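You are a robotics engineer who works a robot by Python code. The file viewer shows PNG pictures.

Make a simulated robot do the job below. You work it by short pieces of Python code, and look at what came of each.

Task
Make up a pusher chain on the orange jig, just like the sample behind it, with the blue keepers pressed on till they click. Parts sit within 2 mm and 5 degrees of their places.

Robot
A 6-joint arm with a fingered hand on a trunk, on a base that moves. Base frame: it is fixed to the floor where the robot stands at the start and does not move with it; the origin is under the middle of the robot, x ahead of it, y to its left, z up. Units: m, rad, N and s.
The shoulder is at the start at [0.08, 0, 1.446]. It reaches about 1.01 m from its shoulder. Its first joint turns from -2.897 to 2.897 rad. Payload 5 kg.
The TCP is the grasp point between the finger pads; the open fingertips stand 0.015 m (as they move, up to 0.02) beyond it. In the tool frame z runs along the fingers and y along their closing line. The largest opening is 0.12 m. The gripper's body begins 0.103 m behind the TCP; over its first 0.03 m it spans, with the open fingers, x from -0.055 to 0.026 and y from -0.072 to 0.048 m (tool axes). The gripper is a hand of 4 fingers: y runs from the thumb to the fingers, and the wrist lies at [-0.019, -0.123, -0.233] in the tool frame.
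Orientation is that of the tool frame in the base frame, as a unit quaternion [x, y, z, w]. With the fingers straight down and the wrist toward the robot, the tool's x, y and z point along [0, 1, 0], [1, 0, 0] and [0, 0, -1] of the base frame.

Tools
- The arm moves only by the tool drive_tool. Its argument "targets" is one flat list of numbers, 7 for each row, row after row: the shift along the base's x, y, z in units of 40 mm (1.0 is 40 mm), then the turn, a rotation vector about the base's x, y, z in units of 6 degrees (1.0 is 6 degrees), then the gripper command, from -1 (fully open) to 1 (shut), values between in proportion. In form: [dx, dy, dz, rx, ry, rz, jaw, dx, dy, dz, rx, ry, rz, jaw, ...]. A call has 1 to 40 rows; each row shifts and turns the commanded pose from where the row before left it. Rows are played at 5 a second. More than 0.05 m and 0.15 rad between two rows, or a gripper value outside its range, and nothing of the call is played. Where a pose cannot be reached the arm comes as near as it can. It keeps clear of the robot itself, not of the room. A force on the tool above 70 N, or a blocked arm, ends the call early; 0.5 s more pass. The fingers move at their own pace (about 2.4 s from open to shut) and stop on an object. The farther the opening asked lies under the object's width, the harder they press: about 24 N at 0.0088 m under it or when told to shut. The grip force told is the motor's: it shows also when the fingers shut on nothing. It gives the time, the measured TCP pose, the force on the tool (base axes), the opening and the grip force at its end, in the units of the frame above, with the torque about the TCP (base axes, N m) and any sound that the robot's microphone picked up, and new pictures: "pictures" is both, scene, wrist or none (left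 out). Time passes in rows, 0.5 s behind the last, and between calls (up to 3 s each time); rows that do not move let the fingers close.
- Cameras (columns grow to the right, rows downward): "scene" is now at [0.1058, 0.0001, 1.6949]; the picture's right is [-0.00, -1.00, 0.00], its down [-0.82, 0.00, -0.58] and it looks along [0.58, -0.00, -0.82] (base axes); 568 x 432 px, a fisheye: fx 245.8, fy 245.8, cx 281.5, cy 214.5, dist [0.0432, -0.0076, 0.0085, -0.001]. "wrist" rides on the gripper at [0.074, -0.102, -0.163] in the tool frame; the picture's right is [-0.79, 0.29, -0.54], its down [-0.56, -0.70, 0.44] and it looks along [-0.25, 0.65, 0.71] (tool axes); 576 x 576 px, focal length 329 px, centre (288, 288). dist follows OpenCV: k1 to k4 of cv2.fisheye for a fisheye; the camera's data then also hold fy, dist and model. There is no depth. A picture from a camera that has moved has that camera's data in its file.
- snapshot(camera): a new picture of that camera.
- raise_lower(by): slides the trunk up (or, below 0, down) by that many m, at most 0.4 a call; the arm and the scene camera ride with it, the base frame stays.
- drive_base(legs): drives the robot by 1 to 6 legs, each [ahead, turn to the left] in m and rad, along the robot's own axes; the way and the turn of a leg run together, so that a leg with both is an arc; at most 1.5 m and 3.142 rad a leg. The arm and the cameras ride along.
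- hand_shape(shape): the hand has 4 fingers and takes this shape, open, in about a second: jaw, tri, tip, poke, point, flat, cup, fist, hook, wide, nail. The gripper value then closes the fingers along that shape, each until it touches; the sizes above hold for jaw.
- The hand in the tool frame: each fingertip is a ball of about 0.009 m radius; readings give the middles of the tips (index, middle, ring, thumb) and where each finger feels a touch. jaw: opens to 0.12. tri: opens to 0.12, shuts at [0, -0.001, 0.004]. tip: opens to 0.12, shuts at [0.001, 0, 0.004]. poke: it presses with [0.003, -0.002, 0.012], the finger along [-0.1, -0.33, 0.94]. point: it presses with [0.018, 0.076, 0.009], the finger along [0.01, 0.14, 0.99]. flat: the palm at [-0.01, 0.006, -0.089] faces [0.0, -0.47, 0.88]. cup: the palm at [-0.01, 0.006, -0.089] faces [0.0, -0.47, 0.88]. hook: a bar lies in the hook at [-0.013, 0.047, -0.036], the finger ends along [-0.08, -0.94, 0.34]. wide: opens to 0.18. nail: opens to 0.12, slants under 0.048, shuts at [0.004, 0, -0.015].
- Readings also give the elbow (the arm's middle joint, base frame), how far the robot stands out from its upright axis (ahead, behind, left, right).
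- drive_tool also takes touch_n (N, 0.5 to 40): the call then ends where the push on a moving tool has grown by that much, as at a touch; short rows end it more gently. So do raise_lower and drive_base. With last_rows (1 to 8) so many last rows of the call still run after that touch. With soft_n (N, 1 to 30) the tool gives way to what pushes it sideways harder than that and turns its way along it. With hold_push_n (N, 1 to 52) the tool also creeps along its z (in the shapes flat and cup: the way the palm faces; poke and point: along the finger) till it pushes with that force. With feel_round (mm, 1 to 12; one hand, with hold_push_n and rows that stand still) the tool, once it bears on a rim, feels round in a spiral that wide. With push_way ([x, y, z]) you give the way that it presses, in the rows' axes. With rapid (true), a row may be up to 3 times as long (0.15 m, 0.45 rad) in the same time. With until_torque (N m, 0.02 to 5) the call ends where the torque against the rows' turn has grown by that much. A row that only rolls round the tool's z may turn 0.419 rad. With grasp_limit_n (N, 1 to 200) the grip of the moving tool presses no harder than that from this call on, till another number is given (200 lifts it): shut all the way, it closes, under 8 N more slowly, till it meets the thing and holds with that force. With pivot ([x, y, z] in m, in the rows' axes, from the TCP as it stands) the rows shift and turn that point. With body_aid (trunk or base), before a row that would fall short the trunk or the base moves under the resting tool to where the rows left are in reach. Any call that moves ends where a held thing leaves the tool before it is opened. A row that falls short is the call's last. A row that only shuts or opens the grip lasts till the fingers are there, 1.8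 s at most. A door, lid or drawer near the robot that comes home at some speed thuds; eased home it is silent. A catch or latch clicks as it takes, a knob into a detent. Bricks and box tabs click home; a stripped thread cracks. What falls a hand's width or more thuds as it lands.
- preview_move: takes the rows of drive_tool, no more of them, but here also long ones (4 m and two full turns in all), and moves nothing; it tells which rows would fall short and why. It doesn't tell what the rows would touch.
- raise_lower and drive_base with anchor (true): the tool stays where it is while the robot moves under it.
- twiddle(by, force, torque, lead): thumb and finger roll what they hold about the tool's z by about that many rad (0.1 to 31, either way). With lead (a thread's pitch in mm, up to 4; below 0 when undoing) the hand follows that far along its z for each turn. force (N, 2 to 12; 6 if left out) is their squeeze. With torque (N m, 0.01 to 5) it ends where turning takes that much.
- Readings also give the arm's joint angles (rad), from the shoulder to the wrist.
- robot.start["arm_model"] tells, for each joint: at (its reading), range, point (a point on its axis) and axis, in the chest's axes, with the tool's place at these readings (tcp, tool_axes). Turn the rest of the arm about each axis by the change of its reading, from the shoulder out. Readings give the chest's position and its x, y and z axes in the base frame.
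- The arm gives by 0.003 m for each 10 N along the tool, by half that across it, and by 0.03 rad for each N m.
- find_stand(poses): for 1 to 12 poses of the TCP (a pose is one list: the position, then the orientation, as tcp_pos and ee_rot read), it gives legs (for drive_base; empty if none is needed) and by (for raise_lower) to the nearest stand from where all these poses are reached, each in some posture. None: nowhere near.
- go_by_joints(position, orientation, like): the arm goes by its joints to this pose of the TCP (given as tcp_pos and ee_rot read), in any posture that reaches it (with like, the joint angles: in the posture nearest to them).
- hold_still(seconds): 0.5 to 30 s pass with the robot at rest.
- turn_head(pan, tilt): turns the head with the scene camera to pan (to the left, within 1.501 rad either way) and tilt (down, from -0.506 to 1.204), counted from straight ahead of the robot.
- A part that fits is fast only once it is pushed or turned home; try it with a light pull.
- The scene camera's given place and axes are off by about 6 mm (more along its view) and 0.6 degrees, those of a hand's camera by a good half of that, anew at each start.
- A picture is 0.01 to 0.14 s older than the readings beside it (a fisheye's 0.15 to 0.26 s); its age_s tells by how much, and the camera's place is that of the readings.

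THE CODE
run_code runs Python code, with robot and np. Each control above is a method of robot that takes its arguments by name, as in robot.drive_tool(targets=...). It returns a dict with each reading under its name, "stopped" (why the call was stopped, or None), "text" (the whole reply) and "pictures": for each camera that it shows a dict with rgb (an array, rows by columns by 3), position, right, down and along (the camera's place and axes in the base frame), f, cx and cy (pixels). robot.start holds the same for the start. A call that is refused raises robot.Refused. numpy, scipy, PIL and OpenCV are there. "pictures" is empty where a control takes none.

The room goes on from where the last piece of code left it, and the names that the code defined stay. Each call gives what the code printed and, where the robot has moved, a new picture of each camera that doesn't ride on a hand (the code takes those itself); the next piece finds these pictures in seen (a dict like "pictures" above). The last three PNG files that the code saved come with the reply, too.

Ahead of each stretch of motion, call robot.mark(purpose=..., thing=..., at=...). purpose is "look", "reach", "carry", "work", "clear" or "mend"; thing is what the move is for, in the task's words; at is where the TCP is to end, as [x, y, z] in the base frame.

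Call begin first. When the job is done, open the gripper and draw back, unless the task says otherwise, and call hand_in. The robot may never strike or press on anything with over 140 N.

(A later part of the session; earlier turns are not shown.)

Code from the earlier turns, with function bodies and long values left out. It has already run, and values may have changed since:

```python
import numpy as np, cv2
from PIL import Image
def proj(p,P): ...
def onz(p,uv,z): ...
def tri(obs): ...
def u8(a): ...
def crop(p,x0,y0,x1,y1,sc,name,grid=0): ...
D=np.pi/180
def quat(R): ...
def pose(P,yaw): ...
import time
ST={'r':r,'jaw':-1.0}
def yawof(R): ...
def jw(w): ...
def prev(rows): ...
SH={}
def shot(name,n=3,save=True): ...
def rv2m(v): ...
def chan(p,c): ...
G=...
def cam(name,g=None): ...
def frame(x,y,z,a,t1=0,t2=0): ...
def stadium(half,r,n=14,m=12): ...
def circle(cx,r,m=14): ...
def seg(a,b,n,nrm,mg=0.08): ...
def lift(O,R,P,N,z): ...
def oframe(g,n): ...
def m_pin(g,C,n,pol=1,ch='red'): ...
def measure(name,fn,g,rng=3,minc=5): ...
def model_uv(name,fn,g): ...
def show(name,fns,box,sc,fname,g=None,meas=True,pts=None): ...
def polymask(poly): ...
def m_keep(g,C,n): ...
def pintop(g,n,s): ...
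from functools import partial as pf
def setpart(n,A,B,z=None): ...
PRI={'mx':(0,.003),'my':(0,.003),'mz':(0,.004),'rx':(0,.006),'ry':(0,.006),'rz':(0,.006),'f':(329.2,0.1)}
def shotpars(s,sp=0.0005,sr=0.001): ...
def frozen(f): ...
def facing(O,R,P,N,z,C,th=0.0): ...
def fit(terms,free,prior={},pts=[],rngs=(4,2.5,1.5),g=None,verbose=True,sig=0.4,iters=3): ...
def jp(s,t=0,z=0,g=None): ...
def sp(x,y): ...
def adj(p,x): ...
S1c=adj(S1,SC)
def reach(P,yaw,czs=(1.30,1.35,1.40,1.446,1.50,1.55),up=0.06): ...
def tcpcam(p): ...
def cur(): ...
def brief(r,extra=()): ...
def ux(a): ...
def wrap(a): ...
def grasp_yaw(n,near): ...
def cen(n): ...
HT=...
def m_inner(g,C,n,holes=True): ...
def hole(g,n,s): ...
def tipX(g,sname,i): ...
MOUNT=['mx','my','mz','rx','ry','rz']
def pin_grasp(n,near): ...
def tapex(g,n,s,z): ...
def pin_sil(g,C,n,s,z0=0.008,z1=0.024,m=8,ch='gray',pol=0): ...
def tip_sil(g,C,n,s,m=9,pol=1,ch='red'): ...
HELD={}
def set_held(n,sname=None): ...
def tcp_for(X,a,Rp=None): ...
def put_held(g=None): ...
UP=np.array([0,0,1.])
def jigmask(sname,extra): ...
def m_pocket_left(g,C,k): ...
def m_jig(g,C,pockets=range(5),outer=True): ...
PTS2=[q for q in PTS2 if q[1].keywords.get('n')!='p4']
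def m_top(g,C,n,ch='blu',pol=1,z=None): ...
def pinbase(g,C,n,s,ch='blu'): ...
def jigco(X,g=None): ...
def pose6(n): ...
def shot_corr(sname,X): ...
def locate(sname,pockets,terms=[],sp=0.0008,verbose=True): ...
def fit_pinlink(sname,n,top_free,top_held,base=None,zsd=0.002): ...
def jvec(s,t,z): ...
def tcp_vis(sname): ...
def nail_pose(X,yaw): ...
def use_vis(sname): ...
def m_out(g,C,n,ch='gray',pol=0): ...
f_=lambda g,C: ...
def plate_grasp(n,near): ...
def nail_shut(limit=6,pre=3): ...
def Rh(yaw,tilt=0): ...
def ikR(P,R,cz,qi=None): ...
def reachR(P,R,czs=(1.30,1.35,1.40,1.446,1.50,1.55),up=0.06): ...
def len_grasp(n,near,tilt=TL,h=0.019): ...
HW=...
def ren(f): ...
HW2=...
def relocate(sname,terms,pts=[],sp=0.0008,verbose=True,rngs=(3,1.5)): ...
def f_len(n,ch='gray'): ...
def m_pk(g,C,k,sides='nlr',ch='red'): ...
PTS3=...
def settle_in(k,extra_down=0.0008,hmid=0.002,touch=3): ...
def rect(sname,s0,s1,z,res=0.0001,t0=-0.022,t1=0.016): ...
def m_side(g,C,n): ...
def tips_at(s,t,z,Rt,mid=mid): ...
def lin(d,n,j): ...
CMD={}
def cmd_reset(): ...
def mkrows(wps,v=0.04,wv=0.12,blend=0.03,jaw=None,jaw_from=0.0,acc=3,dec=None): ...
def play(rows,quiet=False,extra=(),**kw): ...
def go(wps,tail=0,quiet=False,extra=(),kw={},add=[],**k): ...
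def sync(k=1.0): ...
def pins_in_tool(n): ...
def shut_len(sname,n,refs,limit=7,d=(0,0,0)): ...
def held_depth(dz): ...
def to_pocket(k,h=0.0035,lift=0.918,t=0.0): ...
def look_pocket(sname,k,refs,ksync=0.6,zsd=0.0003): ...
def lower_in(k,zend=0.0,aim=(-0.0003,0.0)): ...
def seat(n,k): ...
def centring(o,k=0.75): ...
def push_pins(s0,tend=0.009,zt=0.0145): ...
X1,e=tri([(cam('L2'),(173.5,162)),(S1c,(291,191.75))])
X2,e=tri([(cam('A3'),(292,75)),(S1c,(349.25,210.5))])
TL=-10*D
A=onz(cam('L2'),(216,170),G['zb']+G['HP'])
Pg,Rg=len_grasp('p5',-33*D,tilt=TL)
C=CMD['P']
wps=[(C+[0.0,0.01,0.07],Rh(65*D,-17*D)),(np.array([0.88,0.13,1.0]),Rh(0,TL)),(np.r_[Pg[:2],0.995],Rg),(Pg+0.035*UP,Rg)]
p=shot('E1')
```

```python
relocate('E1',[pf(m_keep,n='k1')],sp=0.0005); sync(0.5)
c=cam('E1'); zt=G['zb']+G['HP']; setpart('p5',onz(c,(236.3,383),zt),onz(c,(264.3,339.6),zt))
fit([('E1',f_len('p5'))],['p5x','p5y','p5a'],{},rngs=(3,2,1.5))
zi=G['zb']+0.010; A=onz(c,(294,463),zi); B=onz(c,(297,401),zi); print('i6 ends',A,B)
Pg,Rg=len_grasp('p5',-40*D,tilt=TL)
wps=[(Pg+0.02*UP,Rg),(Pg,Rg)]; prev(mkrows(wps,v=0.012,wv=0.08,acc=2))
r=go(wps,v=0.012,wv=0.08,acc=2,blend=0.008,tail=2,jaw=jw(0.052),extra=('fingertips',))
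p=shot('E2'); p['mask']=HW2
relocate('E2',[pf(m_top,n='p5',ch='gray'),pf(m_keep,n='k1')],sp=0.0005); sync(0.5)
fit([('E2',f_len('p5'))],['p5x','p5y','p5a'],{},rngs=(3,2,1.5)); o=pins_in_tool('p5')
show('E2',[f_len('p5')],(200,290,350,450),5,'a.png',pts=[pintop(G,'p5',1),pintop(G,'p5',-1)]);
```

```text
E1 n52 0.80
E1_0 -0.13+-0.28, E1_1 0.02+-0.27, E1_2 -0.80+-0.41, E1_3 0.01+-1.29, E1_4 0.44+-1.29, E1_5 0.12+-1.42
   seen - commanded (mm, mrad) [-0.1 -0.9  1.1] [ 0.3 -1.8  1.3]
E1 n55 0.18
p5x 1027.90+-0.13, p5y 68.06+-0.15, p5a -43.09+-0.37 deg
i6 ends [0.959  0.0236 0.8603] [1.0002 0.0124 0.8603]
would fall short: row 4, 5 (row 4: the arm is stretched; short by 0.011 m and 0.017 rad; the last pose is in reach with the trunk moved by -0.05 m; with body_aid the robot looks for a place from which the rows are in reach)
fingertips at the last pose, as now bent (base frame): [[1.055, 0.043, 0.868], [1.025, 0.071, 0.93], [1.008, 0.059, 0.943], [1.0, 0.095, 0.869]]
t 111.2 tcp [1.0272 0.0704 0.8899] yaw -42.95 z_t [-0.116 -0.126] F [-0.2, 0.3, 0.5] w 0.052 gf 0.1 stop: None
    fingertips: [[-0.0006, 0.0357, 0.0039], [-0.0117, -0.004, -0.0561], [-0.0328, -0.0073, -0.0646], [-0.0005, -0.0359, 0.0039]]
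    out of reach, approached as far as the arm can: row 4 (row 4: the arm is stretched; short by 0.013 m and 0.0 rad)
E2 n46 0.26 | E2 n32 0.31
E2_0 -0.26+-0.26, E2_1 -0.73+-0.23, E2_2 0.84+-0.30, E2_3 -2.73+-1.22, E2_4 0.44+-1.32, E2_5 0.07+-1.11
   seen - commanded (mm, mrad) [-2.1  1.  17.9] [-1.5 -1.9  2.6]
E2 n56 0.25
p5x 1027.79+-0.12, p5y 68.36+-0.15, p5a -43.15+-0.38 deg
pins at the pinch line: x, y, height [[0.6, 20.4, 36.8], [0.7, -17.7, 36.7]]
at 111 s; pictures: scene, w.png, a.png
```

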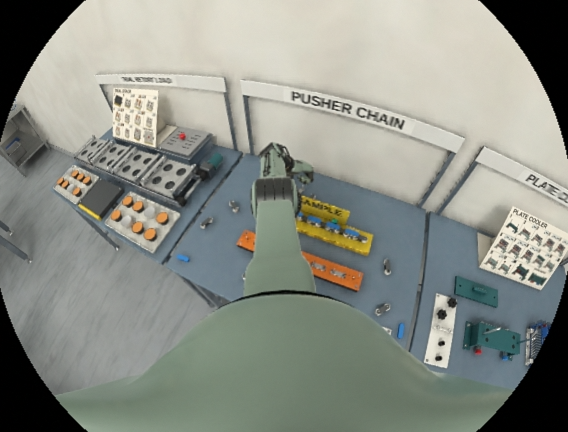

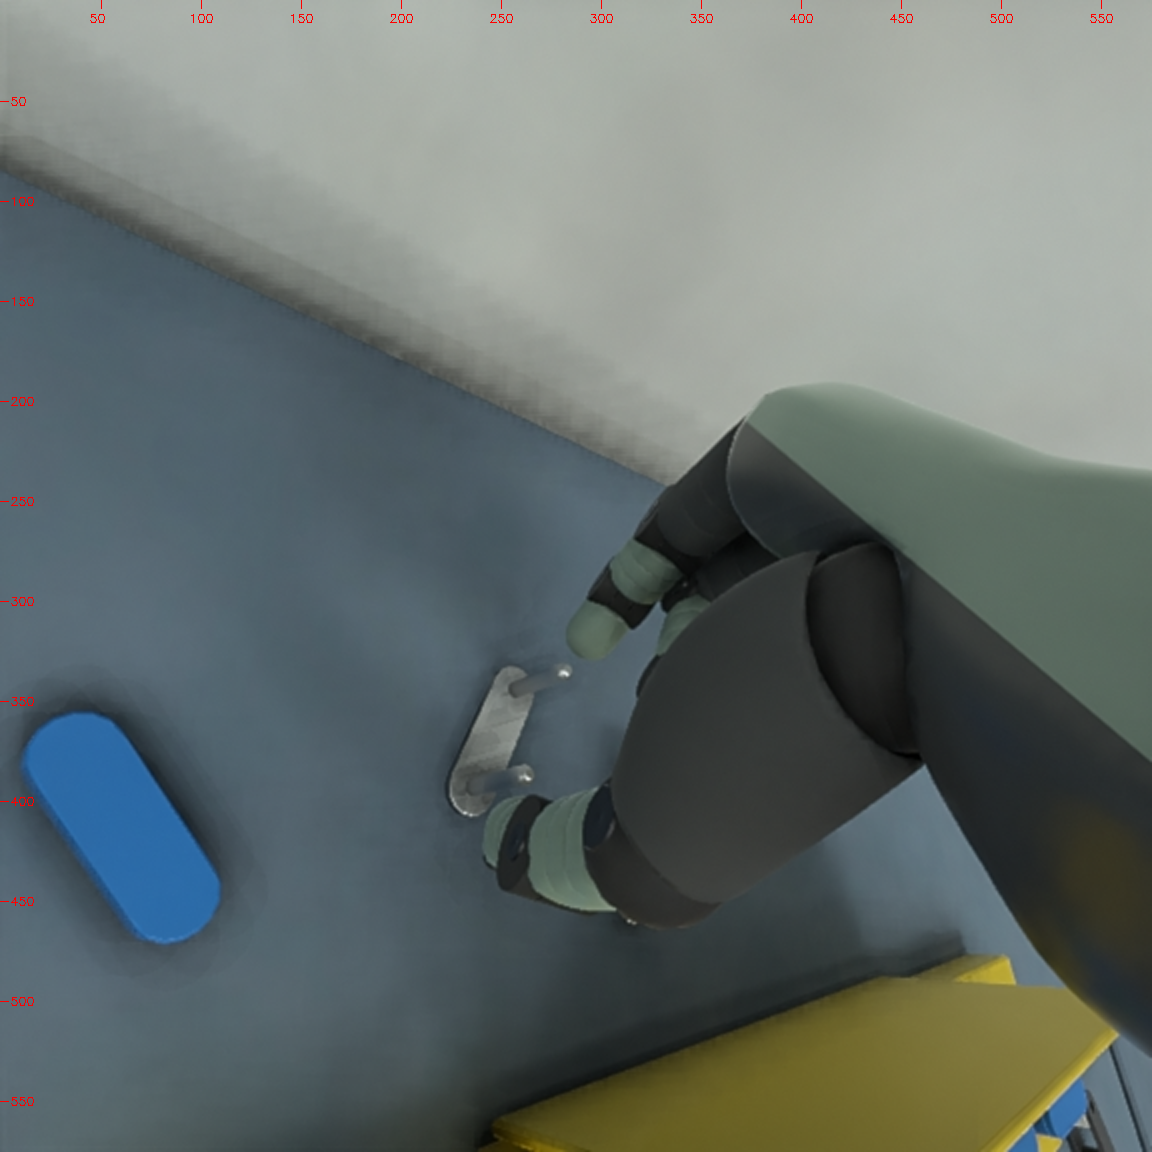

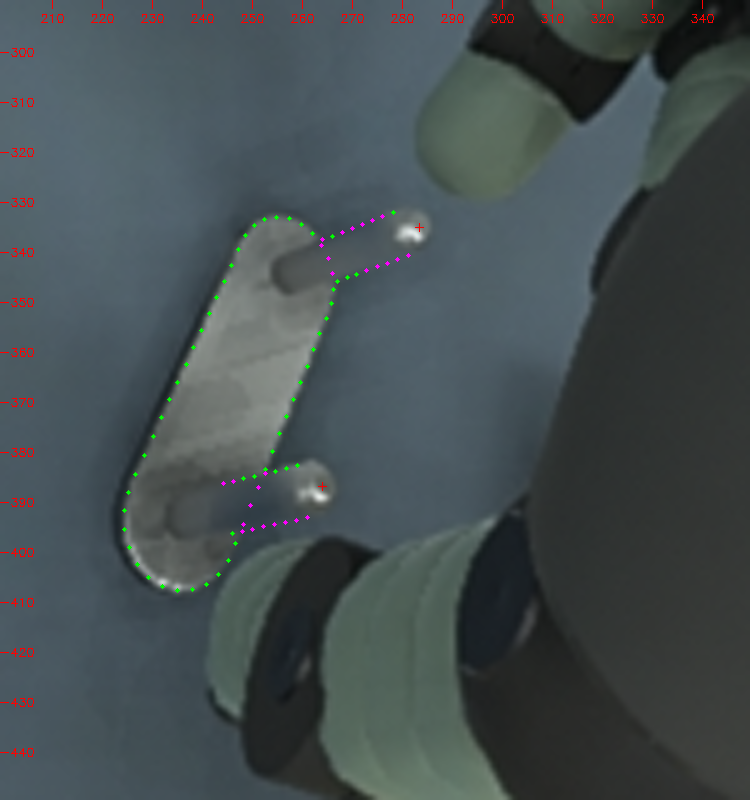

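```python
def trunk(by,anchor=True):
    r=robot.raise_lower(by=by,anchor=anchor); ST['r']=r; brief(r,('chest pos','joint a')); cmd_reset(); return r
def reachable(rows):
    t=robot.preview_move(targets=[float(x) for row in rows for x in row])['text']
    if not t.startswith('every row is in reach'): print(t); return False
    return True
def go(wps,tail=0,quiet=False,extra=(),kw={},add=[],**k):
    rows=mkrows(wps,**k); rows+=[[0]*6+[rows[-1][6]]]*tail+add
    assert reachable(rows),'not in reach'
    return play(rows,quiet,extra,**kw)
r=trunk(-0.07)
p=shot('E3',save=False); p['mask']=HW2
relocate('E3',[pf(m_top,n='p5',ch='gray'),pf(m_keep,n='k1')],sp=0.0005); sync(1)
Pg,Rg=len_grasp('p5',-40*D,tilt=TL)
r=go([(Pg,Rg)],v=0.008,wv=0.08,acc=2,tail=2,extra=('fingertips',))
p=shot('E4',save=False); p['mask']=HW2
relocate('E4',[pf(m_top,n='p5',ch='gray'),pf(m_keep,n='k1')],sp=0.0005); sync(0.5)
fit([('E4',f_len('p5'))],['p5x','p5y','p5a'],{},rngs=(3,2,1.5)); o=pins_in_tool('p5')
show('E4',[f_len('p5')],(200,290,350,450),5,'a.png',pts=[pintop(G,'p5',1),pintop(G,'p5',-1)]);
```

```text
t 113.2 tcp [1.0275 0.069  0.8911] yaw -43.03 z_t [-0.114 -0.126] F [0.3, -0.4, -0.4] w 0.052 gf 0.1 stop: None
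    joint angles: [-0.054, 0.873, 0.0, 0.754, -0.62, -1.379, 0.944]
    chest position: [0.2074, 0.0164, 1.3754]
E3 n46 0.19 | E3 n52 0.70
E3_0 -0.23+-0.25, E3_1 -0.04+-0.22, E3_2 -0.00+-0.28, E3_3 -0.98+-1.21, E3_4 0.34+-1.31, E3_5 0.55+-1.07
   seen - commanded (mm, mrad) [-0.2 -0.2  0.1] [-1.   0.3  0.5]
t 114.4 tcp [1.0294 0.0693 0.8724] yaw -42.97 z_t [-0.114 -0.124] F [-0.1, 0.3, -0.3] w 0.052 gf 0.0 stop: None
    mean force: [0.09, 0.08, -0.25]
    fingertips: [[-0.0006, 0.0357, 0.0039], [-0.0117, -0.004, -0.0561], [-0.0328, -0.0073, -0.0646], [-0.0005, -0.0359, 0.0039]]
E4 n34 0.22 | E4 n49 0.72
E4_0 -0.93+-0.24, E4_1 -0.34+-0.21, E4_2 0.03+-0.28, E4_3 -1.58+-1.24, E4_4 1.33+-1.35, E4_5 -0.81+-1.19
   seen - commanded (mm, mrad) [-0.7  0.1 -0.6] [ 1.1 -3.2  2.5]
E4 n43 0.14
p5x 1027.81+-0.16, p5y 68.46+-0.18, p5a -43.38+-0.42 deg
pins at the pinch line: x, y, height [[0.2, 18.9, 18.4], [0.4, -19.2, 18.3]]
at 114 s; pictures: scene, a.png
```

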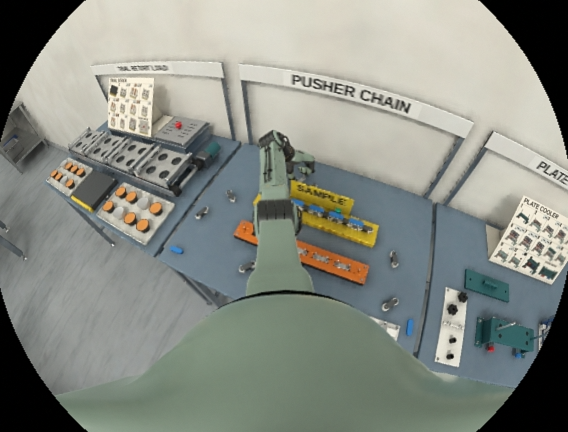

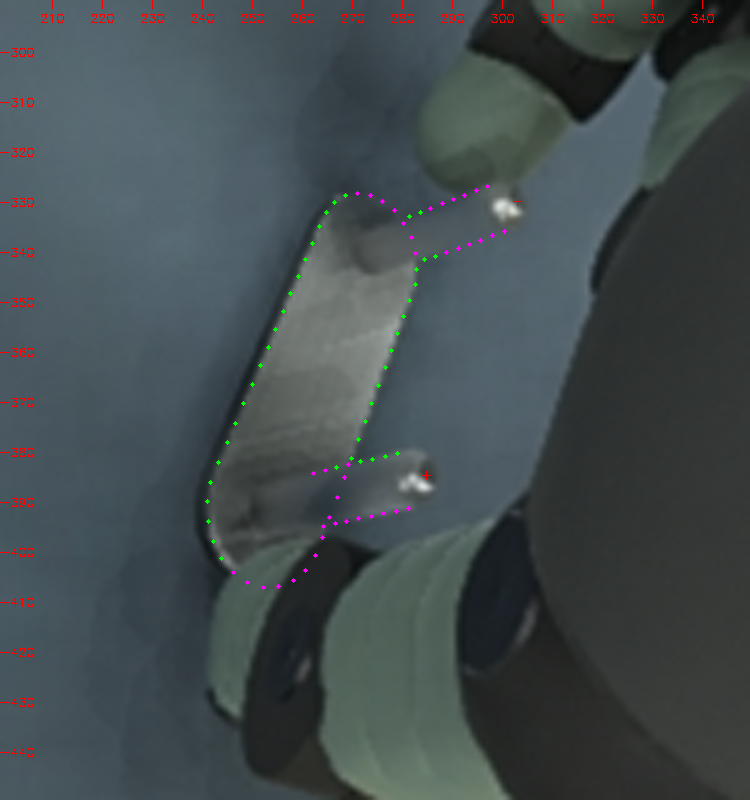

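```python
fit([('E1',pf(m_keep,n='k1')),('E3',pf(m_keep,n='k1')),('E4',pf(m_keep,n='k1'))],['k1x','k1y','k1a','WK','HK'],{'HK':(0.009,0.0005)},rngs=(2,1.5))
shut_len('E5','p5',[pf(m_keep,n='k1')],limit=5,d=centring(o,0.9))
```

```text
E1 n52 0.25 | E3 n52 0.25 | E4 n51 0.32
k1x 1027.88+-0.06, k1y 174.14+-0.06, k1a -156.79+-0.13 deg, WK 17.26+-0.12, HK 8.87+-0.42
t 115.7 tcp [1.0292 0.07   0.872 ] yaw -42.98 z_t [-0.116 -0.125] F [-0.4, -0.6, -0.3] w 0.0382 gf 5.6 stop: None
    fingertips: [[0.0008, 0.0289, 0.0049], [-0.0112, -0.0037, -0.0583], [-0.0333, -0.0089, -0.0679], [0.0002, -0.0301, 0.0046]]
    touch: [[0.0, 0.0212, 0.0046], -, -, [0.0004, -0.0217, 0.0037]]
E5 n52 0.35
E5_0 0.08+-0.25, E5_1 -0.91+-0.25, E5_2 0.45+-0.38, E5_3 -0.67+-1.43, E5_4 -0.06+-1.43, E5_5 0.09+-1.37
   seen - commanded (mm, mrad) [ 0.2  0.2 -0.4] [ 0.8 -1.1  1.8]
E5 n39 0.16
p5x 1028.20+-0.22, p5y 67.77+-0.22, p5z 850.31+-0.10, p5a -43.41+-0.48 deg, p5r -0.44+-0.84 deg, p5p -0.02+-0.27 deg
[ 0.0022 -0.      0.0222]
pins at the pinch line: x, y, height [[-0.9, 19.1, 18.5], [-0.6, -19.0, 18.4]]
at 116 s; pictures: scene, a.png
```

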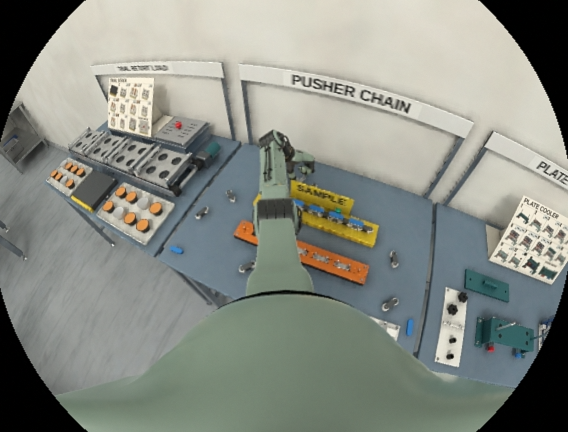

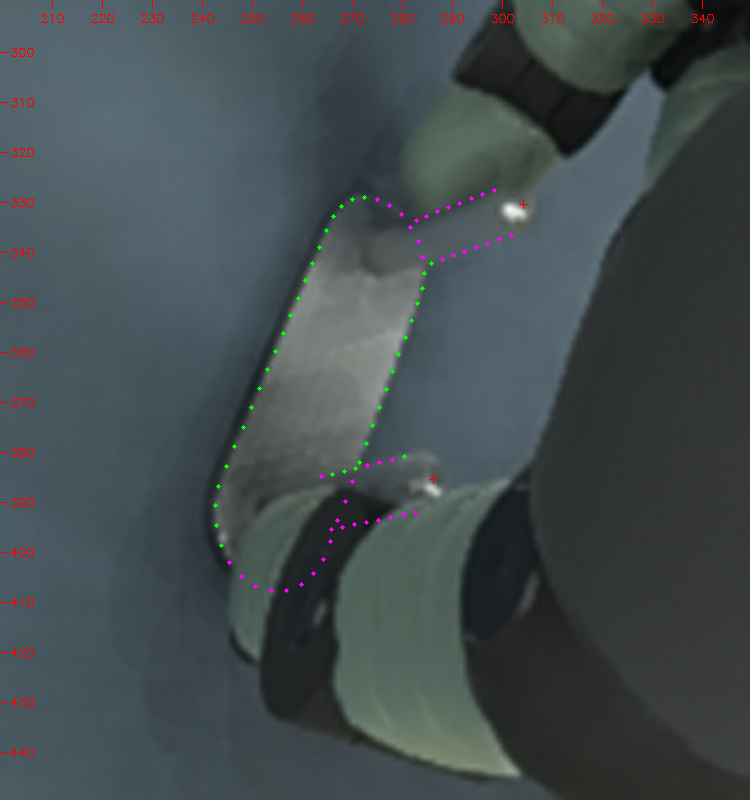

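```python
held_depth(cur()[0][2]-CMD['P'][2]); print(HELD['t'])
wps=to_pocket(0,t=-0.0004); C=CMD['P']; Pt,Rt=wps[2]
wps=[(np.r_[C[:2]+[-0.005,0.012],0.985],None),(np.array([0.92,0.15,1.01]),Rh(5*D,TL)),(Pt+[0.03,0,0.065],Rh(62*D,TL)),(Pt+0.04*UP,Rt),(Pt,Rt)]
r=go(wps,v=0.035,blend=0.03,dec=5,tail=2,extra=('fingertips','joint a'))
look_pocket('E6',0,['p1'])
```

```text
[0.0021 0.0002 0.0225]
t 121.4 tcp [0.7257 0.1836 0.8984] yaw 75.27 z_t [ 0.156 -0.037] F [0.4, -0.4, 0.0] w 0.0377 gf 5.0 stop: None
    mean force: [0.11, 0.16, -0.56]
    fingertips: [[0.0008, 0.0289, 0.0049], [-0.0108, -0.0032, -0.0667], [-0.0326, -0.006, -0.0764], [0.0003, -0.0285, 0.0037]]
    touch: [[-0.0005, 0.0236, 0.0052], -, -, [0.0004, -0.0212, 0.0038]]
    joint angles: [0.047, 0.12, 0.0, 2.035, 0.552, -1.726, -1.052]
E6 n44 0.18 | E6 n5 1.89 | E6 n47 0.37
E6_0 -0.43+-0.26, E6_1 -0.16+-0.29, E6_2 0.23+-0.33, E6_3 1.08+-1.21, E6_4 0.34+-1.37, E6_5 -0.71+-1.04
   seen - commanded (mm, mrad) [-2.  -1.1  0.2] [ 4.5  2.  -4.6]
by hand [150.87   1.32   3.72]
E6 n47 0.39
p5x 726.51+-0.26, p5y 183.67+-0.36, p5z 876.22+-0.30, p5a 74.16+-0.48 deg, p5r -0.06+-0.90 deg, p5p -0.71+-0.66 deg
seen: off the pocket middle [-1.28  1.68  3.76] angle -0.9
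at 121 s; pictures: scene, b.png, a.png
```

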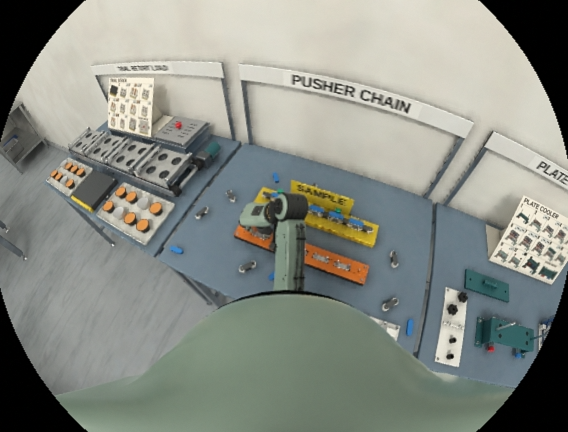

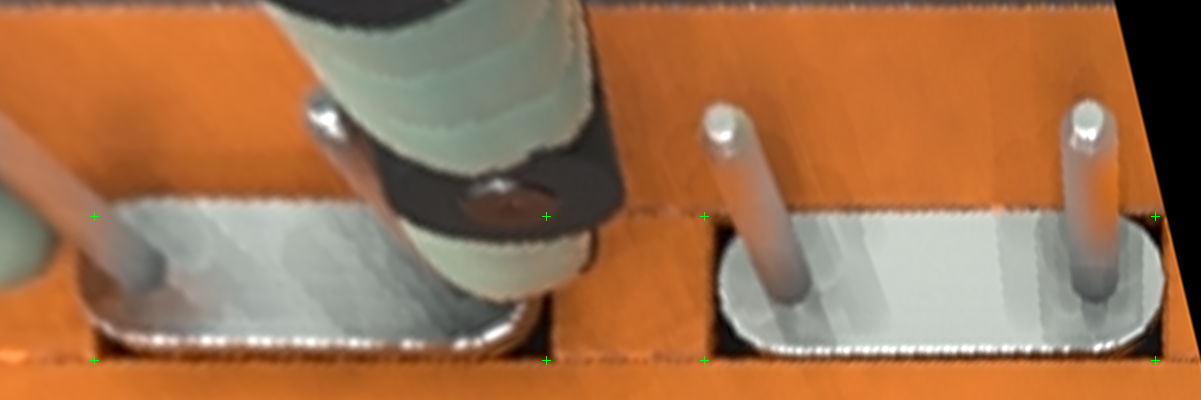

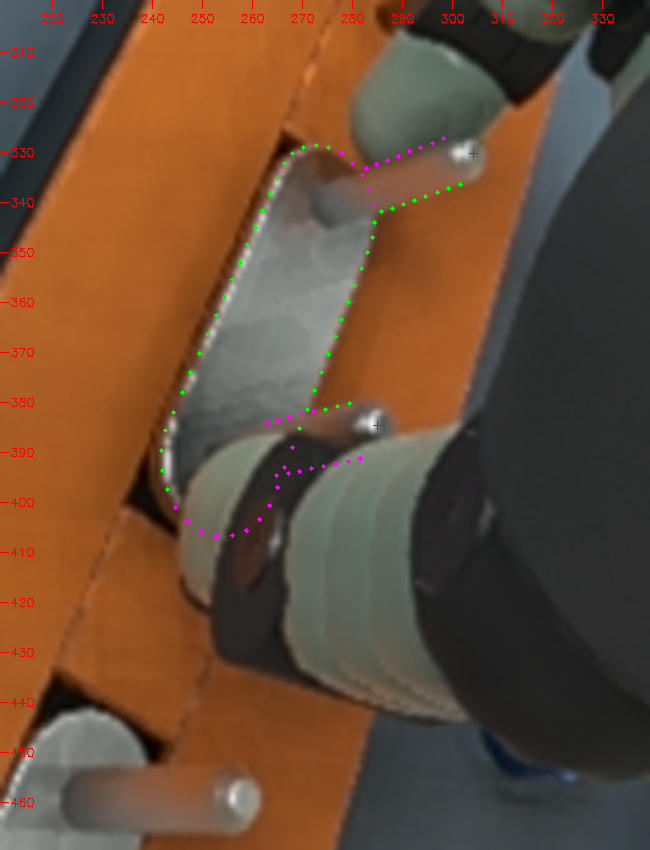

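```python
r=lower_in(0,zend=0.001,aim=(-0.0008,-0.0004))
look_pocket('E7',0,['p1'],ksync=0.4,zsd=0.0005)
```

```text
t 122.4 tcp [0.7281 0.1849 0.8968] yaw 76.30 z_t [ 0.158 -0.036] F [-0.2, -0.1, -0.9] w 0.0377 gf 4.2 stop: None
    fingertips: [[0.0008, 0.0289, 0.0049], [-0.0108, -0.0032, -0.0667], [-0.0326, -0.006, -0.0764], [0.0003, -0.0285, 0.0037]]
    touch: [[-0.0008, 0.0228, 0.0049], -, -, [0.0, -0.0212, 0.0034]]
E7 n44 0.22 | E7 n5 1.48 | E7 n48 0.46
E7_0 -0.68+-0.26, E7_1 -0.93+-0.29, E7_2 0.10+-0.33, E7_3 0.94+-1.22, E7_4 0.59+-1.37, E7_5 -1.37+-1.04
   seen - commanded (mm, mrad) [0.1 0.5 0.9] [-0.1  0.5 -0.8]
by hand [152.08  -0.35   1.93]
E7 n47 0.28
p5x 728.59+-0.38, p5y 183.48+-0.39, p5z 874.55+-0.49, p5a 76.82+-0.50 deg, p5r -0.88+-0.94 deg, p5p -1.82+-0.70 deg
seen: off the pocket middle [-0.94 -0.38  2.09] angle 1.7
at 122 s; pictures: scene, b.png, a.png
```

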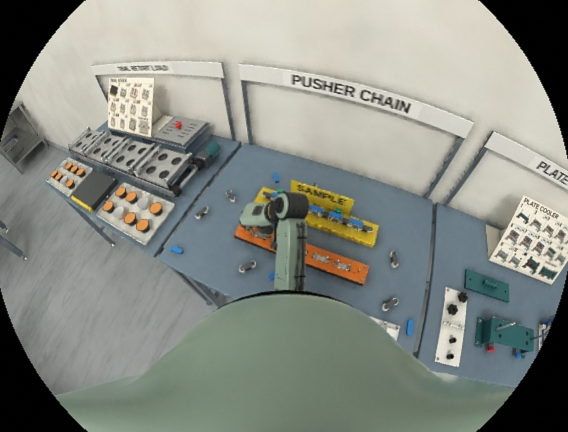

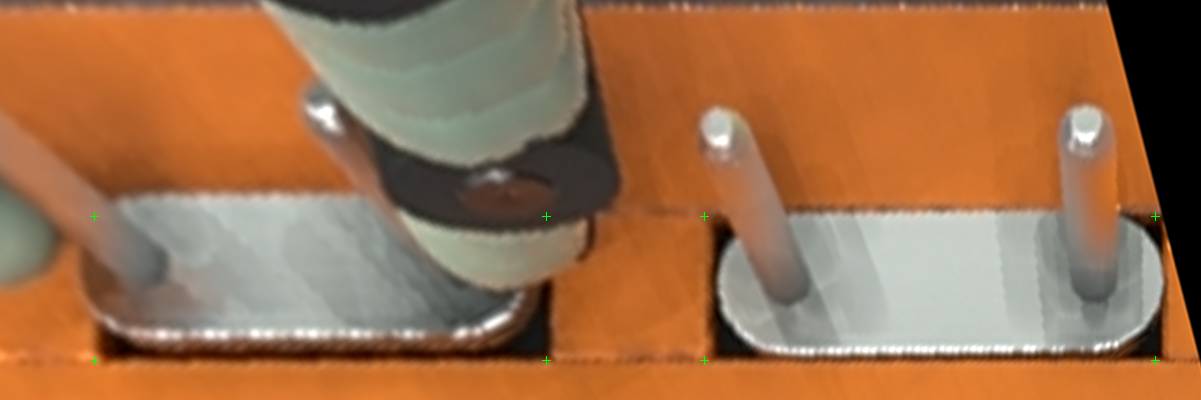

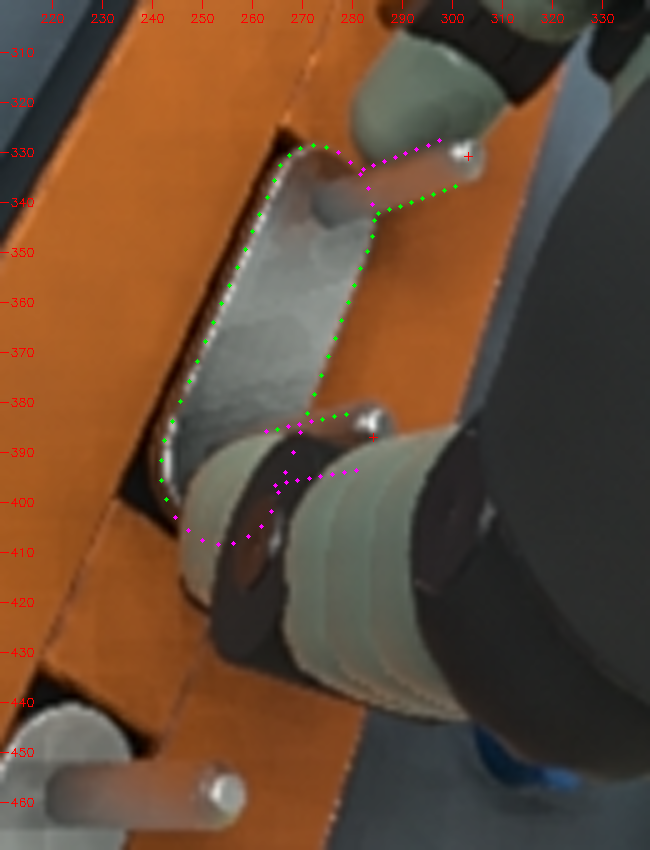

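```python
C=CMD['P']
r=go([(C+jvec(0.0003,-0.0001,-0.0003),None),(C+jvec(0.0003,-0.0001,-0.0025),None)],v=0.001,acc=1,blend=0.0002,tail=1,extra=('fingertips',))
look_pocket('E8',0,['p1'],ksync=0.3,zsd=0.0005)
```

```text
t 123.3 tcp [0.7275 0.1844 0.8918] yaw 76.18 z_t [ 0.156 -0.039] F [-0.1, 0.3, -0.9] w 0.0377 gf 4.9 stop: None
    fingertips: [[0.0008, 0.0289, 0.0049], [-0.0108, -0.0032, -0.0667], [-0.0326, -0.006, -0.0764], [0.0006, -0.0295, 0.0042]]
    touch: [[-0.0011, 0.0227, 0.0053], -, -, [0.0005, -0.0209, 0.0039]]
E8 n45 0.17 | E8 n4 1.54 | E8 n47 0.34
E8_0 0.18+-0.25, E8_1 -1.09+-0.28, E8_2 1.35+-0.34, E8_3 0.76+-1.26, E8_4 -0.50+-1.37, E8_5 -0.77+-1.03
   seen - commanded (mm, mrad) [ 0.2 -0.6 -0.6] [-2.2  1.1 -2.2]
by hand [150.94  -0.88  -1.53]
E8 n51 0.18
p5x 728.69+-0.37, p5y 182.94+-0.33, p5z 870.94+-0.49, p5a 76.52+-0.47 deg, p5r -0.12+-0.90 deg, p5p -1.64+-0.58 deg
seen: off the pocket middle [-1.43 -0.61 -1.52] angle 1.4
at 123 s; pictures: scene, b.png, a.png
```

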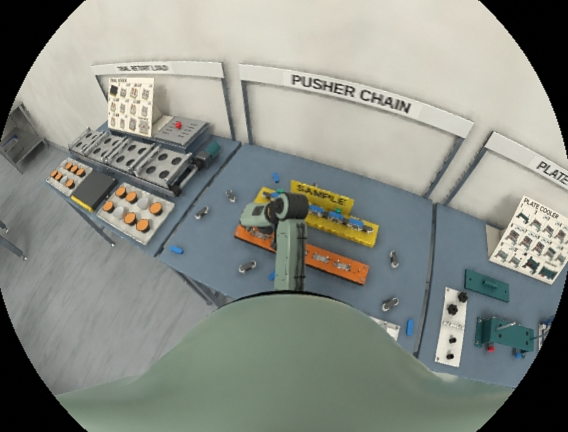

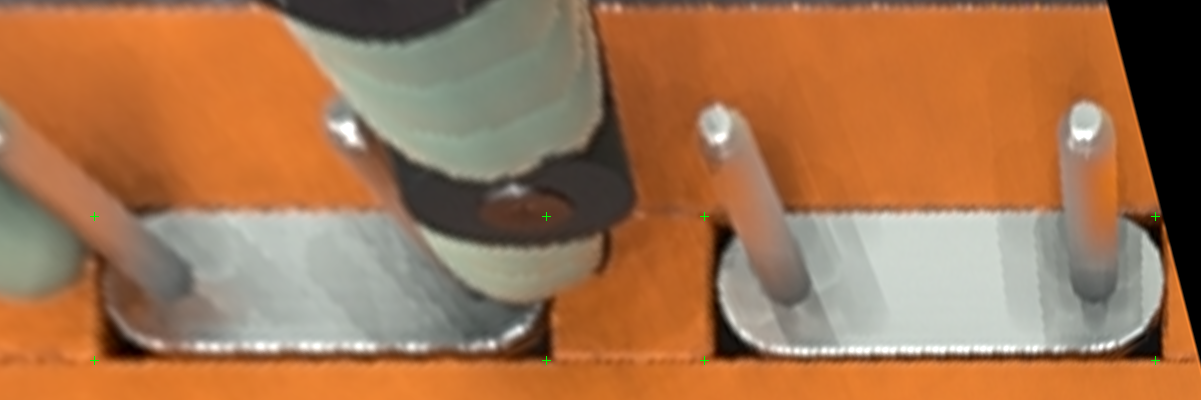

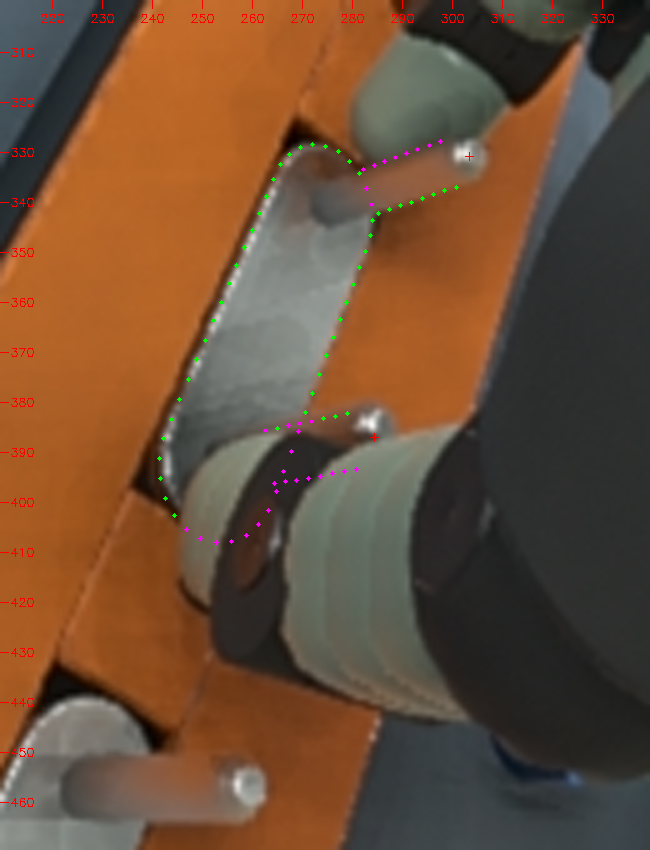

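```python
robot.mark(purpose='clear',thing='pin link',at=(CMD['P']+0.05*UP).tolist())
r=play([[0]*6+[jw(0.052)]])
p=shot('E9'); p['mask']=HW2; seat('p5',0)
def edge_pts(O,R,P,N,C,rb,pd):
    f=facing(O,R,P,N,0,C); X,M=lift(O,R,P,N,0.0); v=C-X
    a=np.einsum('ij,ij->i',v,M); b=v[:,2]; L=np.hypot(a,b); nN,nZ=b/L,-a/L
    Xn=X+(rb*(nN-1))[:,None]*M+(rb*(nZ-1))[:,None]*UP
    Xf=X-pd*UP
    return np.where(f[:,None],Xf,Xn),M
def m_jig(g,C,pockets=range(5),outer=True):
    O,R=frame(g['jx'],g['jy'],g['jz'],g['ja']); out=[]
    for k in pockets:
        c=(2-k)*2*g['pitch']; a,b=g['PL']/2,g['PW']/2
        for P,N in (seg((c-a,b),(c+a,b),14,(0,-1)),seg((c-a,-b),(c+a,-b),14,(0,1)),seg((c-a,-b),(c-a,b),7,(1,0),.2),seg((c+a,-b),(c+a,b),7,(-1,0),.2)):
            out.append(edge_pts(O,R,P,N,C,g['rb'],g['PD'])+('red',1))
    if outer:
        a,b=g['JL']/2,g['JW']/2
        for P,N in (seg((-a,b),(a,b),60,(0,1),.02),seg((-a,-b),(a,-b),60,(0,-1),.02),seg((-a,-b),(-a,b),12,(-1,0)),seg((a,-b),(a,b),12,(1,0))):
            out.append(edge_pts(O,R,P,N,C,g['rb'],g['PD2'])+('red',1))
    return out
def m_pk(g,C,k,sides='r',ch='red'):
    O,R=frame(g['jx'],g['jy'],g['jz'],g['ja']); c=(2-k)*2*g['pitch']; a,b=g['PL']/2,g['PW']/2
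    S={'n':seg((c-a,b),(c+a,b),14,(0,-1)),'r':seg((c-a,0.3*b),(c-a,b),4,(1,0),.2)}
    return [edge_pts(O,R,*S[s],C,g['rb'],g['PD'])+(ch,1) for s in sides]
G.update(rb=0.0005,PD2=0.001)
relocate('E9',[pf(m_jig,pockets=[]),pf(m_top,n='p1')]); fit([('E9',pf(m_top,n='p5'))],['p5x','p5y','p5a'],{},rngs=(2,1.5))
ims=[crop(SH['E9'],200,200,380,576,3,None,10),crop(SH['C8'],150,200,330,576,3,None,10)]
Image.fromarray(np.hstack(ims)).save('a.png')
```

```text
t 124.9 tcp [0.7275 0.1844 0.8919] yaw 76.18 z_t [ 0.156 -0.039] F [-0.2, 0.3, 0.2] w 0.051 gf 0.0 stop: None
    mean force: [0.02, 0.22, 0.0]
E9 n45 0.12 | E9 n47 0.35
E9_0 0.24+-0.25, E9_1 -1.14+-0.29, E9_2 1.20+-0.35, E9_3 0.49+-1.27, E9_4 -0.37+-1.37, E9_5 -0.50+-1.03
E9 n39 0.25
p5x 728.21+-0.12, p5y 182.82+-0.25, p5a 74.98+-0.51 deg
at 125 s; pictures: scene, w.png, a.png
```

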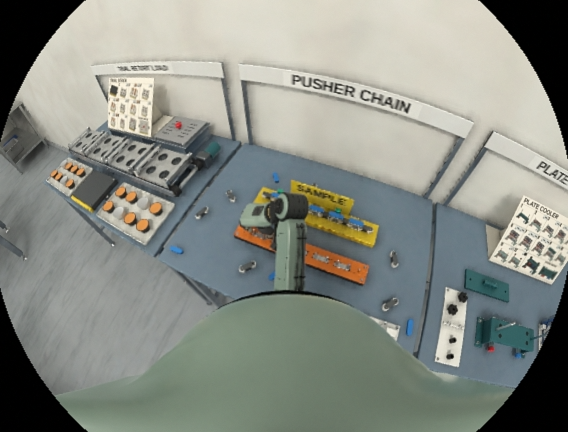

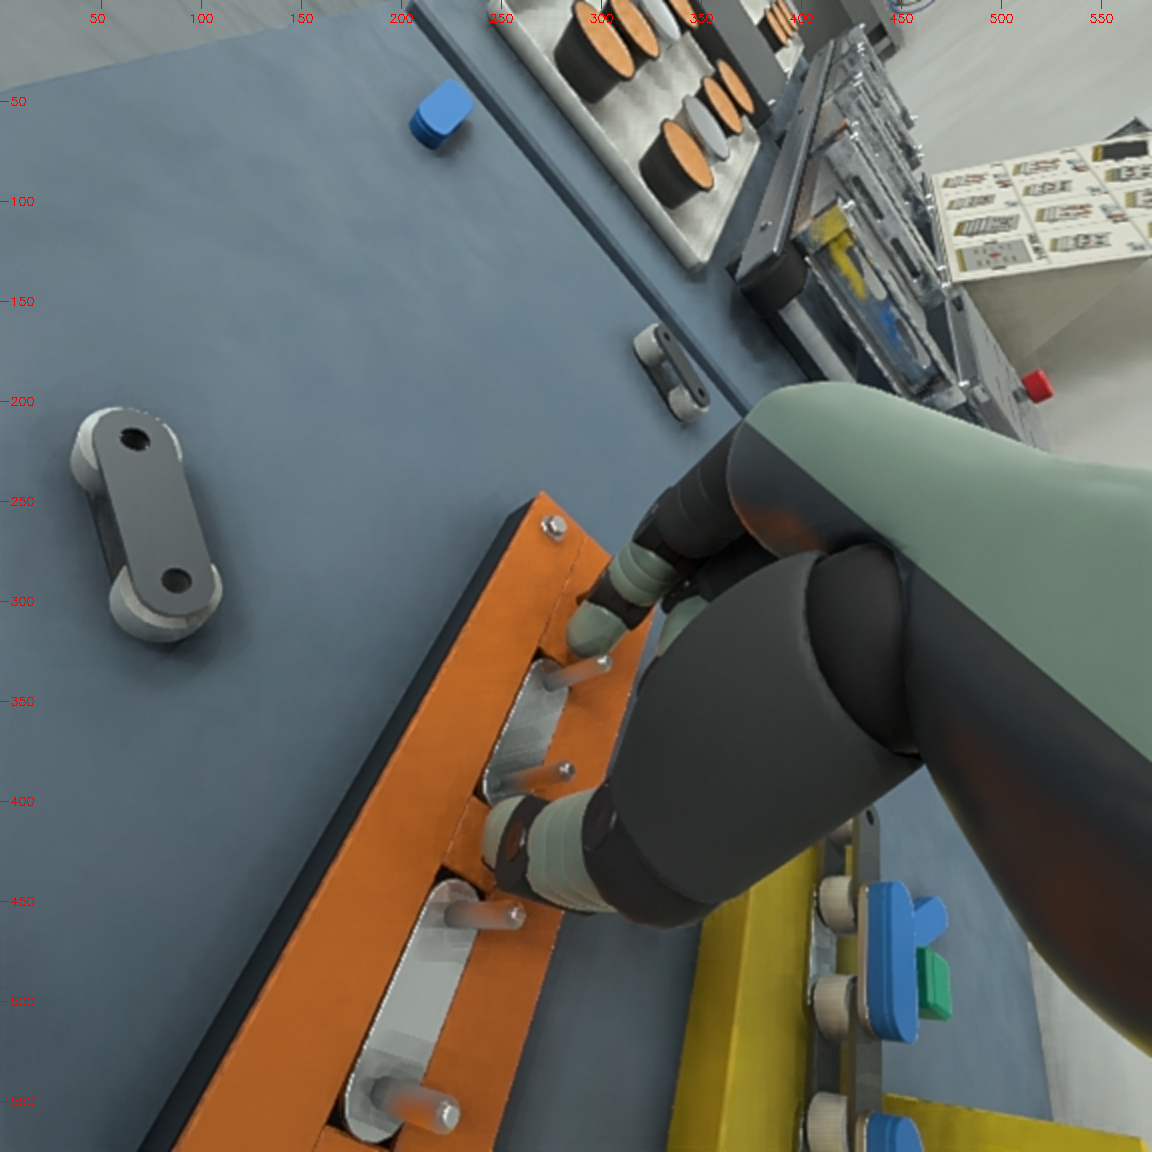

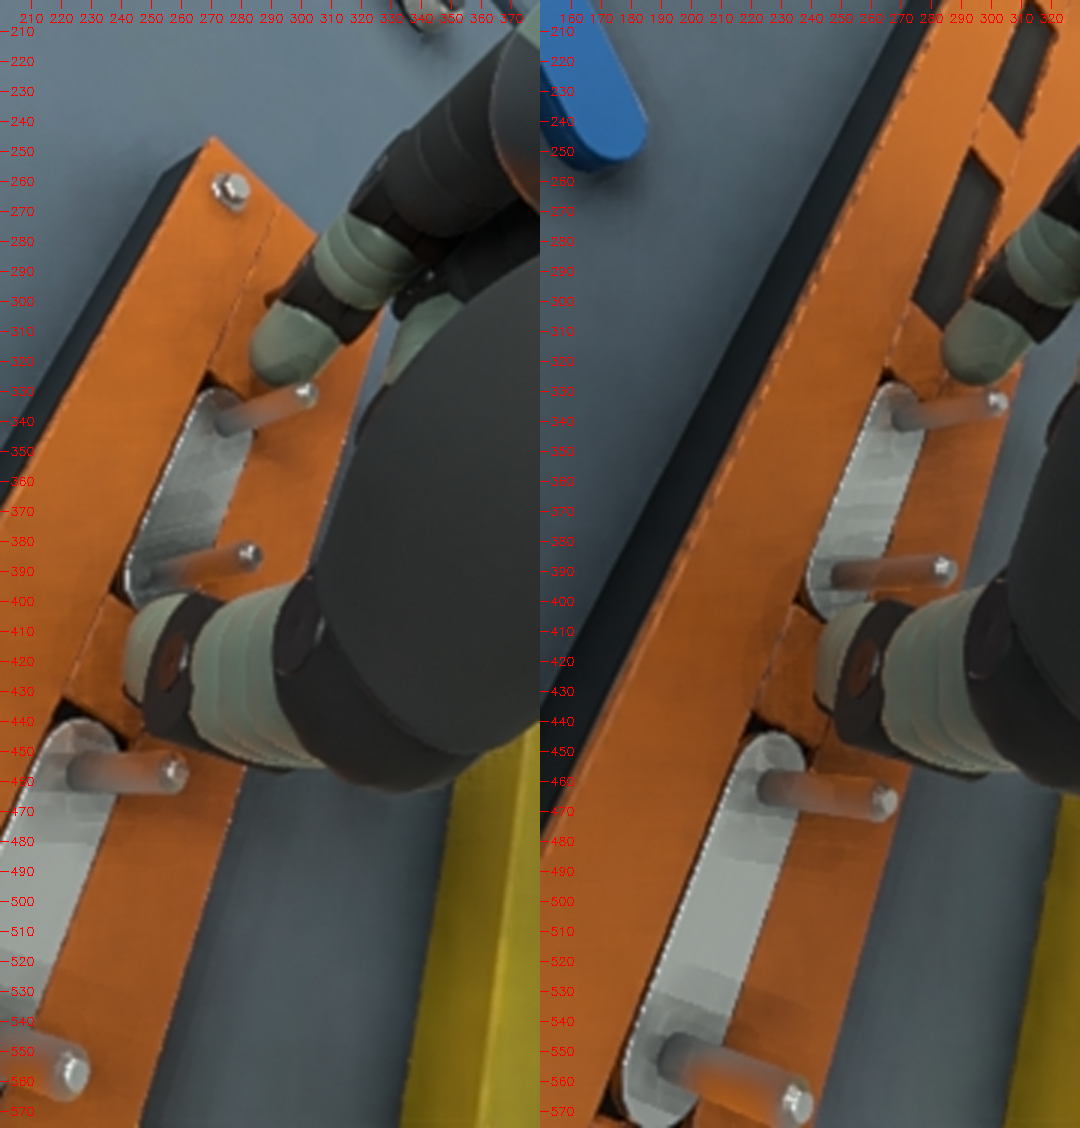

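```python
def oframe(g,n):
    z=g['qz'] if n[0]=='q' else g.get(n+'z',g['zb'])
    return frame(g[n+'x'],g[n+'y'],z,g[n+'a'],g.get(n+'r',0),g.get(n+'p',0))
for k,n in enumerate(['p5','p1','p2','p3','p4']):
    for c in 'xya': G['q%d'%k+c]=G[n+c]
G['qz']=G['p4z']
G.update(p1Ax=0.98733,p1Ay=0.29728,p1Aa=-97.32*D,p2Ax=0.70655,p2Ay=0.39215,p2Aa=-97.45*D,gLs=0.20955,gLt=0.,gRs=-0.20955,gRt=0.,HG=0.024)
def peg(g,side,z=None): return jp(g['g'+side+'s'],g['g'+side+'t'],g['HG'] if z is None else z,g)
mt=lambda n,ch='blu':pf(m_top,n=n,ch=ch); mj=lambda *k:pf(m_jig,pockets=list(k)); mi=lambda n,h=True:pf(m_inner,n=n,holes=h); mk=lambda n:pf(m_keep,n=n)
BT={'L1':[m_jig,pf(m_pin,n='p2A'),pf(m_pin,n='p1A'),mi('i2'),mi('i1')],'L2':[m_jig,mi('i4'),mk('k1')],'W0':[m_jig,pf(m_pin,n='p2A'),mi('i2',False),mk('k3'),mk('k4')],
'A1':[mi('i4')],'A3':[mj(2,3)],'A6':[mj(2,3)],'A7':[mj(2,3),mt('q4')],'B1':[mk('k3'),mj(),pf(m_pin,n='p3A',ch='rb')],
'B7':[mt('p2A','gray'),mt('p1A','gray'),mi('i2'),mi('i1',False),mi('i3'),mk('k4'),mj(2,3)],'B11':[mj(0,1,2),pf(m_pk,k=3,sides='nr'),mt('q4'),mk('k4'),mi('i3',False)],
'B17':[mj(0,1,2),mt('q4'),mt('q3')],'C8':[mj(0,1),mt('q2'),mt('q3'),mk('k4')],'D3':[mj(0),pf(m_pk,k=1,sides='nr'),mt('q2')],'D7':[mj(0),mt('q1'),mt('q2')],
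'E9':[mj(),mt('q0'),mt('q1'),mi('i3'),mi('i2',False),mk('k3')],'E6':[mj(),pf(m_pk,k=0,sides='r'),mt('q1'),mi('i3')],'E1':[mk('k1')],'D1':[mi('i1'),mt('p1A','gray')],'C1':[mt('p2A','gray'),mk('k3'),mi('i1',False)]}
ptp=lambda n,s:pf(pintop,n=n,s=s)
BP=[('E9',ptp('q0',1),(301.5,330.5),.5),('E9',ptp('q0',-1),(282.8,383.8),.5),('E9',ptp('q1',1),(258.5,457.2),.5),('E9',ptp('q1',-1),(224.8,557.5),.5),
('C8',ptp('q2',1),(302.5,333.2),.5),('C8',ptp('q2',-1),(284.2,389.2),.5),('C8',ptp('q3',1),(264.8,466.8),.5),('C8',ptp('q3',-1),(235.5,567.2),.5),
('A7',ptp('q4',1),(221.8,361.7),.6),('B11',ptp('q4',1),(255.5,459.7),.8),('B11',ptp('q4',-1),(226,556),.8),
('A7',pf(peg,side='R'),(301.8,415.7),.5),('A7',pf(peg,side='R',z=0.0005),(289.3,420),1.),('W0',pf(peg,side='R'),(485.8,521.3),.7),('B11',pf(peg,side='L'),(348.7,150.7),.7),('B11',pf(peg,side='L',z=0.0005),(338,158.5),1.)]
BP+=[q for q in PTS2+PTS3 if q[1].func in (tipX,hole) or q[1].keywords.get('n')=='p3A']
DIMS=['zb','jx','jy','ja','jz','HP','HI','HK','WK','W','PD','PD2','rb','PW','PL','JW','JL','qz','HG','gLs','gLt','gRs','gRt','RR','RG']
OBJ=['p1A','p2A','p3A','i1','i2','i3','i4','k1','k3','k4','q0','q1','q2','q3','q4']
PRI.update(gLs=(0.20955,0.001),gLt=(0,0.0005),gRs=(-0.20955,0.001),gRt=(0,0.0005),rb=(0.0005,0.0005))
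def bigfit(rngs=(2,1.5),extra=[]):
    terms=[(s,f) for s in BT for f in BT[s]]; sp=sum([shotpars(s,0.0005,0.0015) for s in BT],[])
    fit(terms,[n+c for n in OBJ for c in 'xya']+MOUNT+DIMS+extra+sp,PRI,BP,rngs=rngs,verbose=False)
    print({k:round(float(G[k]*1e3),2) for k in MOUNT+DIMS+extra}); print('ja',G['ja']/D)
    print('shots',{s:[round(G[s+'_%d'%i]*1e3,1) for i in range(3)] for s in BT})
    print('pts',[(s,(proj(cam(s),f(G))-uv).round(1).tolist()) for s,f,uv,sd in BP if np.abs(proj(cam(s),f(G))-uv).max()>0.7])
t=time.time(); bigfit(); print(time.time()-t)
for k in range(5): print(k,((jigco(oframe(G,'q%d'%k)[0])-[(2-k)*0.0762,0,0])*1e3).round(2),round((G['q%da'%k]-G['ja'])/D,2))
```

```text
{'mx': 0.75, 'my': -0.39, 'mz': 5.18, 'rx': -1.33, 'ry': 2.45, 'rz': 1.44, 'zb': 850.21, 'jx': 689.56, 'jy': 37.16, 'ja': 1309.99, 'jz': 872.78, 'HP': 30.08, 'HI': 18.13, 'HK': 9.06, 'WK': 17.11, 'W': 17.51, 'PD': 0.97, 'PD2': 2.93, 'rb': 0.57, 'PW': 18.05, 'PL': 56.46, 'JW': 70.06, 'JL': 480.2, 'qz': 870.45, 'HG': 18.54, 'gLs': 209.96, 'gLt': 0.03, 'gRs': -210.12, 'gRt': -0.15, 'RR': 11.0, 'RG': 0.31}
ja 75.05717202405438
shots {'L1': [np.float64(0.1), np.float64(0.4), np.float64(0.5)], 'L2': [np.float64(-0.5), np.float64(0.1), np.float64(0.1)], 'W0': [np.float64(-0.1), np.float64(0.1), np.float64(-0.1)], 'A1': [np.float64(0.1), np.float64(0.1), np.float64(0.2)], 'A3': [np.float64(0.1), np.float64(-0.7), np.float64(-0.5)], 'A6': [np.float64(-0.4), np.float64(-0.0), np.float64(0.1)], 'A7': [np.float64(-0.1), np.float64(-0.4), np.float64(-0.6)], 'B1': [np.float64(0.7), np.float64(0.2), np.float64(-0.3)], 'B7': [np.float64(-0.1), np.float64(0.3), np.float64(-0.3)], 'B11': [np.float64(0.4), np.float64(0.4), np.float64(-0.5)], 'B17': [np.float64(-0.3), np.float64(0.6), np.float64(0.0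)], 'C8': [np.float64(0.1), np.float64(-0.1), np.float64(0.6)], 'D3': [np.float64(0.3), np.float64(-0.2), np.float64(-0.0)], 'D7': [np.float64(0.5), np.float64(-0.4), np.float64(0.1)], 'E9': [np.float64(0.4), np.float64(-0.7), np.float64(1.0)], 'E6': [np.float64(0.1), np.float64(0.6), np.float64(-0.3)], 'E1': [np.float64(-0.0), np.float64(-0.1), np.float64(-0.5)], 'D1': [np.float64(-0.1), np.float64(-0.0), np.float64(0.4)], 'C1': [np.float64(-1.3), np.float64(-0.0), np.float64(0.1)]}
pts [('E9', [1.0, -0.1]), ('C8', [1.2, 0.2]), ('A7', [-0.5, 0.7]), ('B11', [-0.8, -0.4]), ('B11', [-0.8, -0.2]), ('B11', [-2.0, -0.1]), ('A1', [-1.1, 0.6]), ('L1', [-0.7, -0.9]), ('B1', [-0.7, -0.6])]
11.637131690979004
0 [-0.3  -0.27 -2.33] -0.47
1 [-0.66 -0.35 -2.33] 0.61
2 [ 0.25 -0.05 -2.33] -1.24
3 [-0.68 -0.65 -2.33] -0.15
4 [-0.05 -0.1  -2.33] 1.46
at 125 s; pictures: none, as the robot has not moved
```

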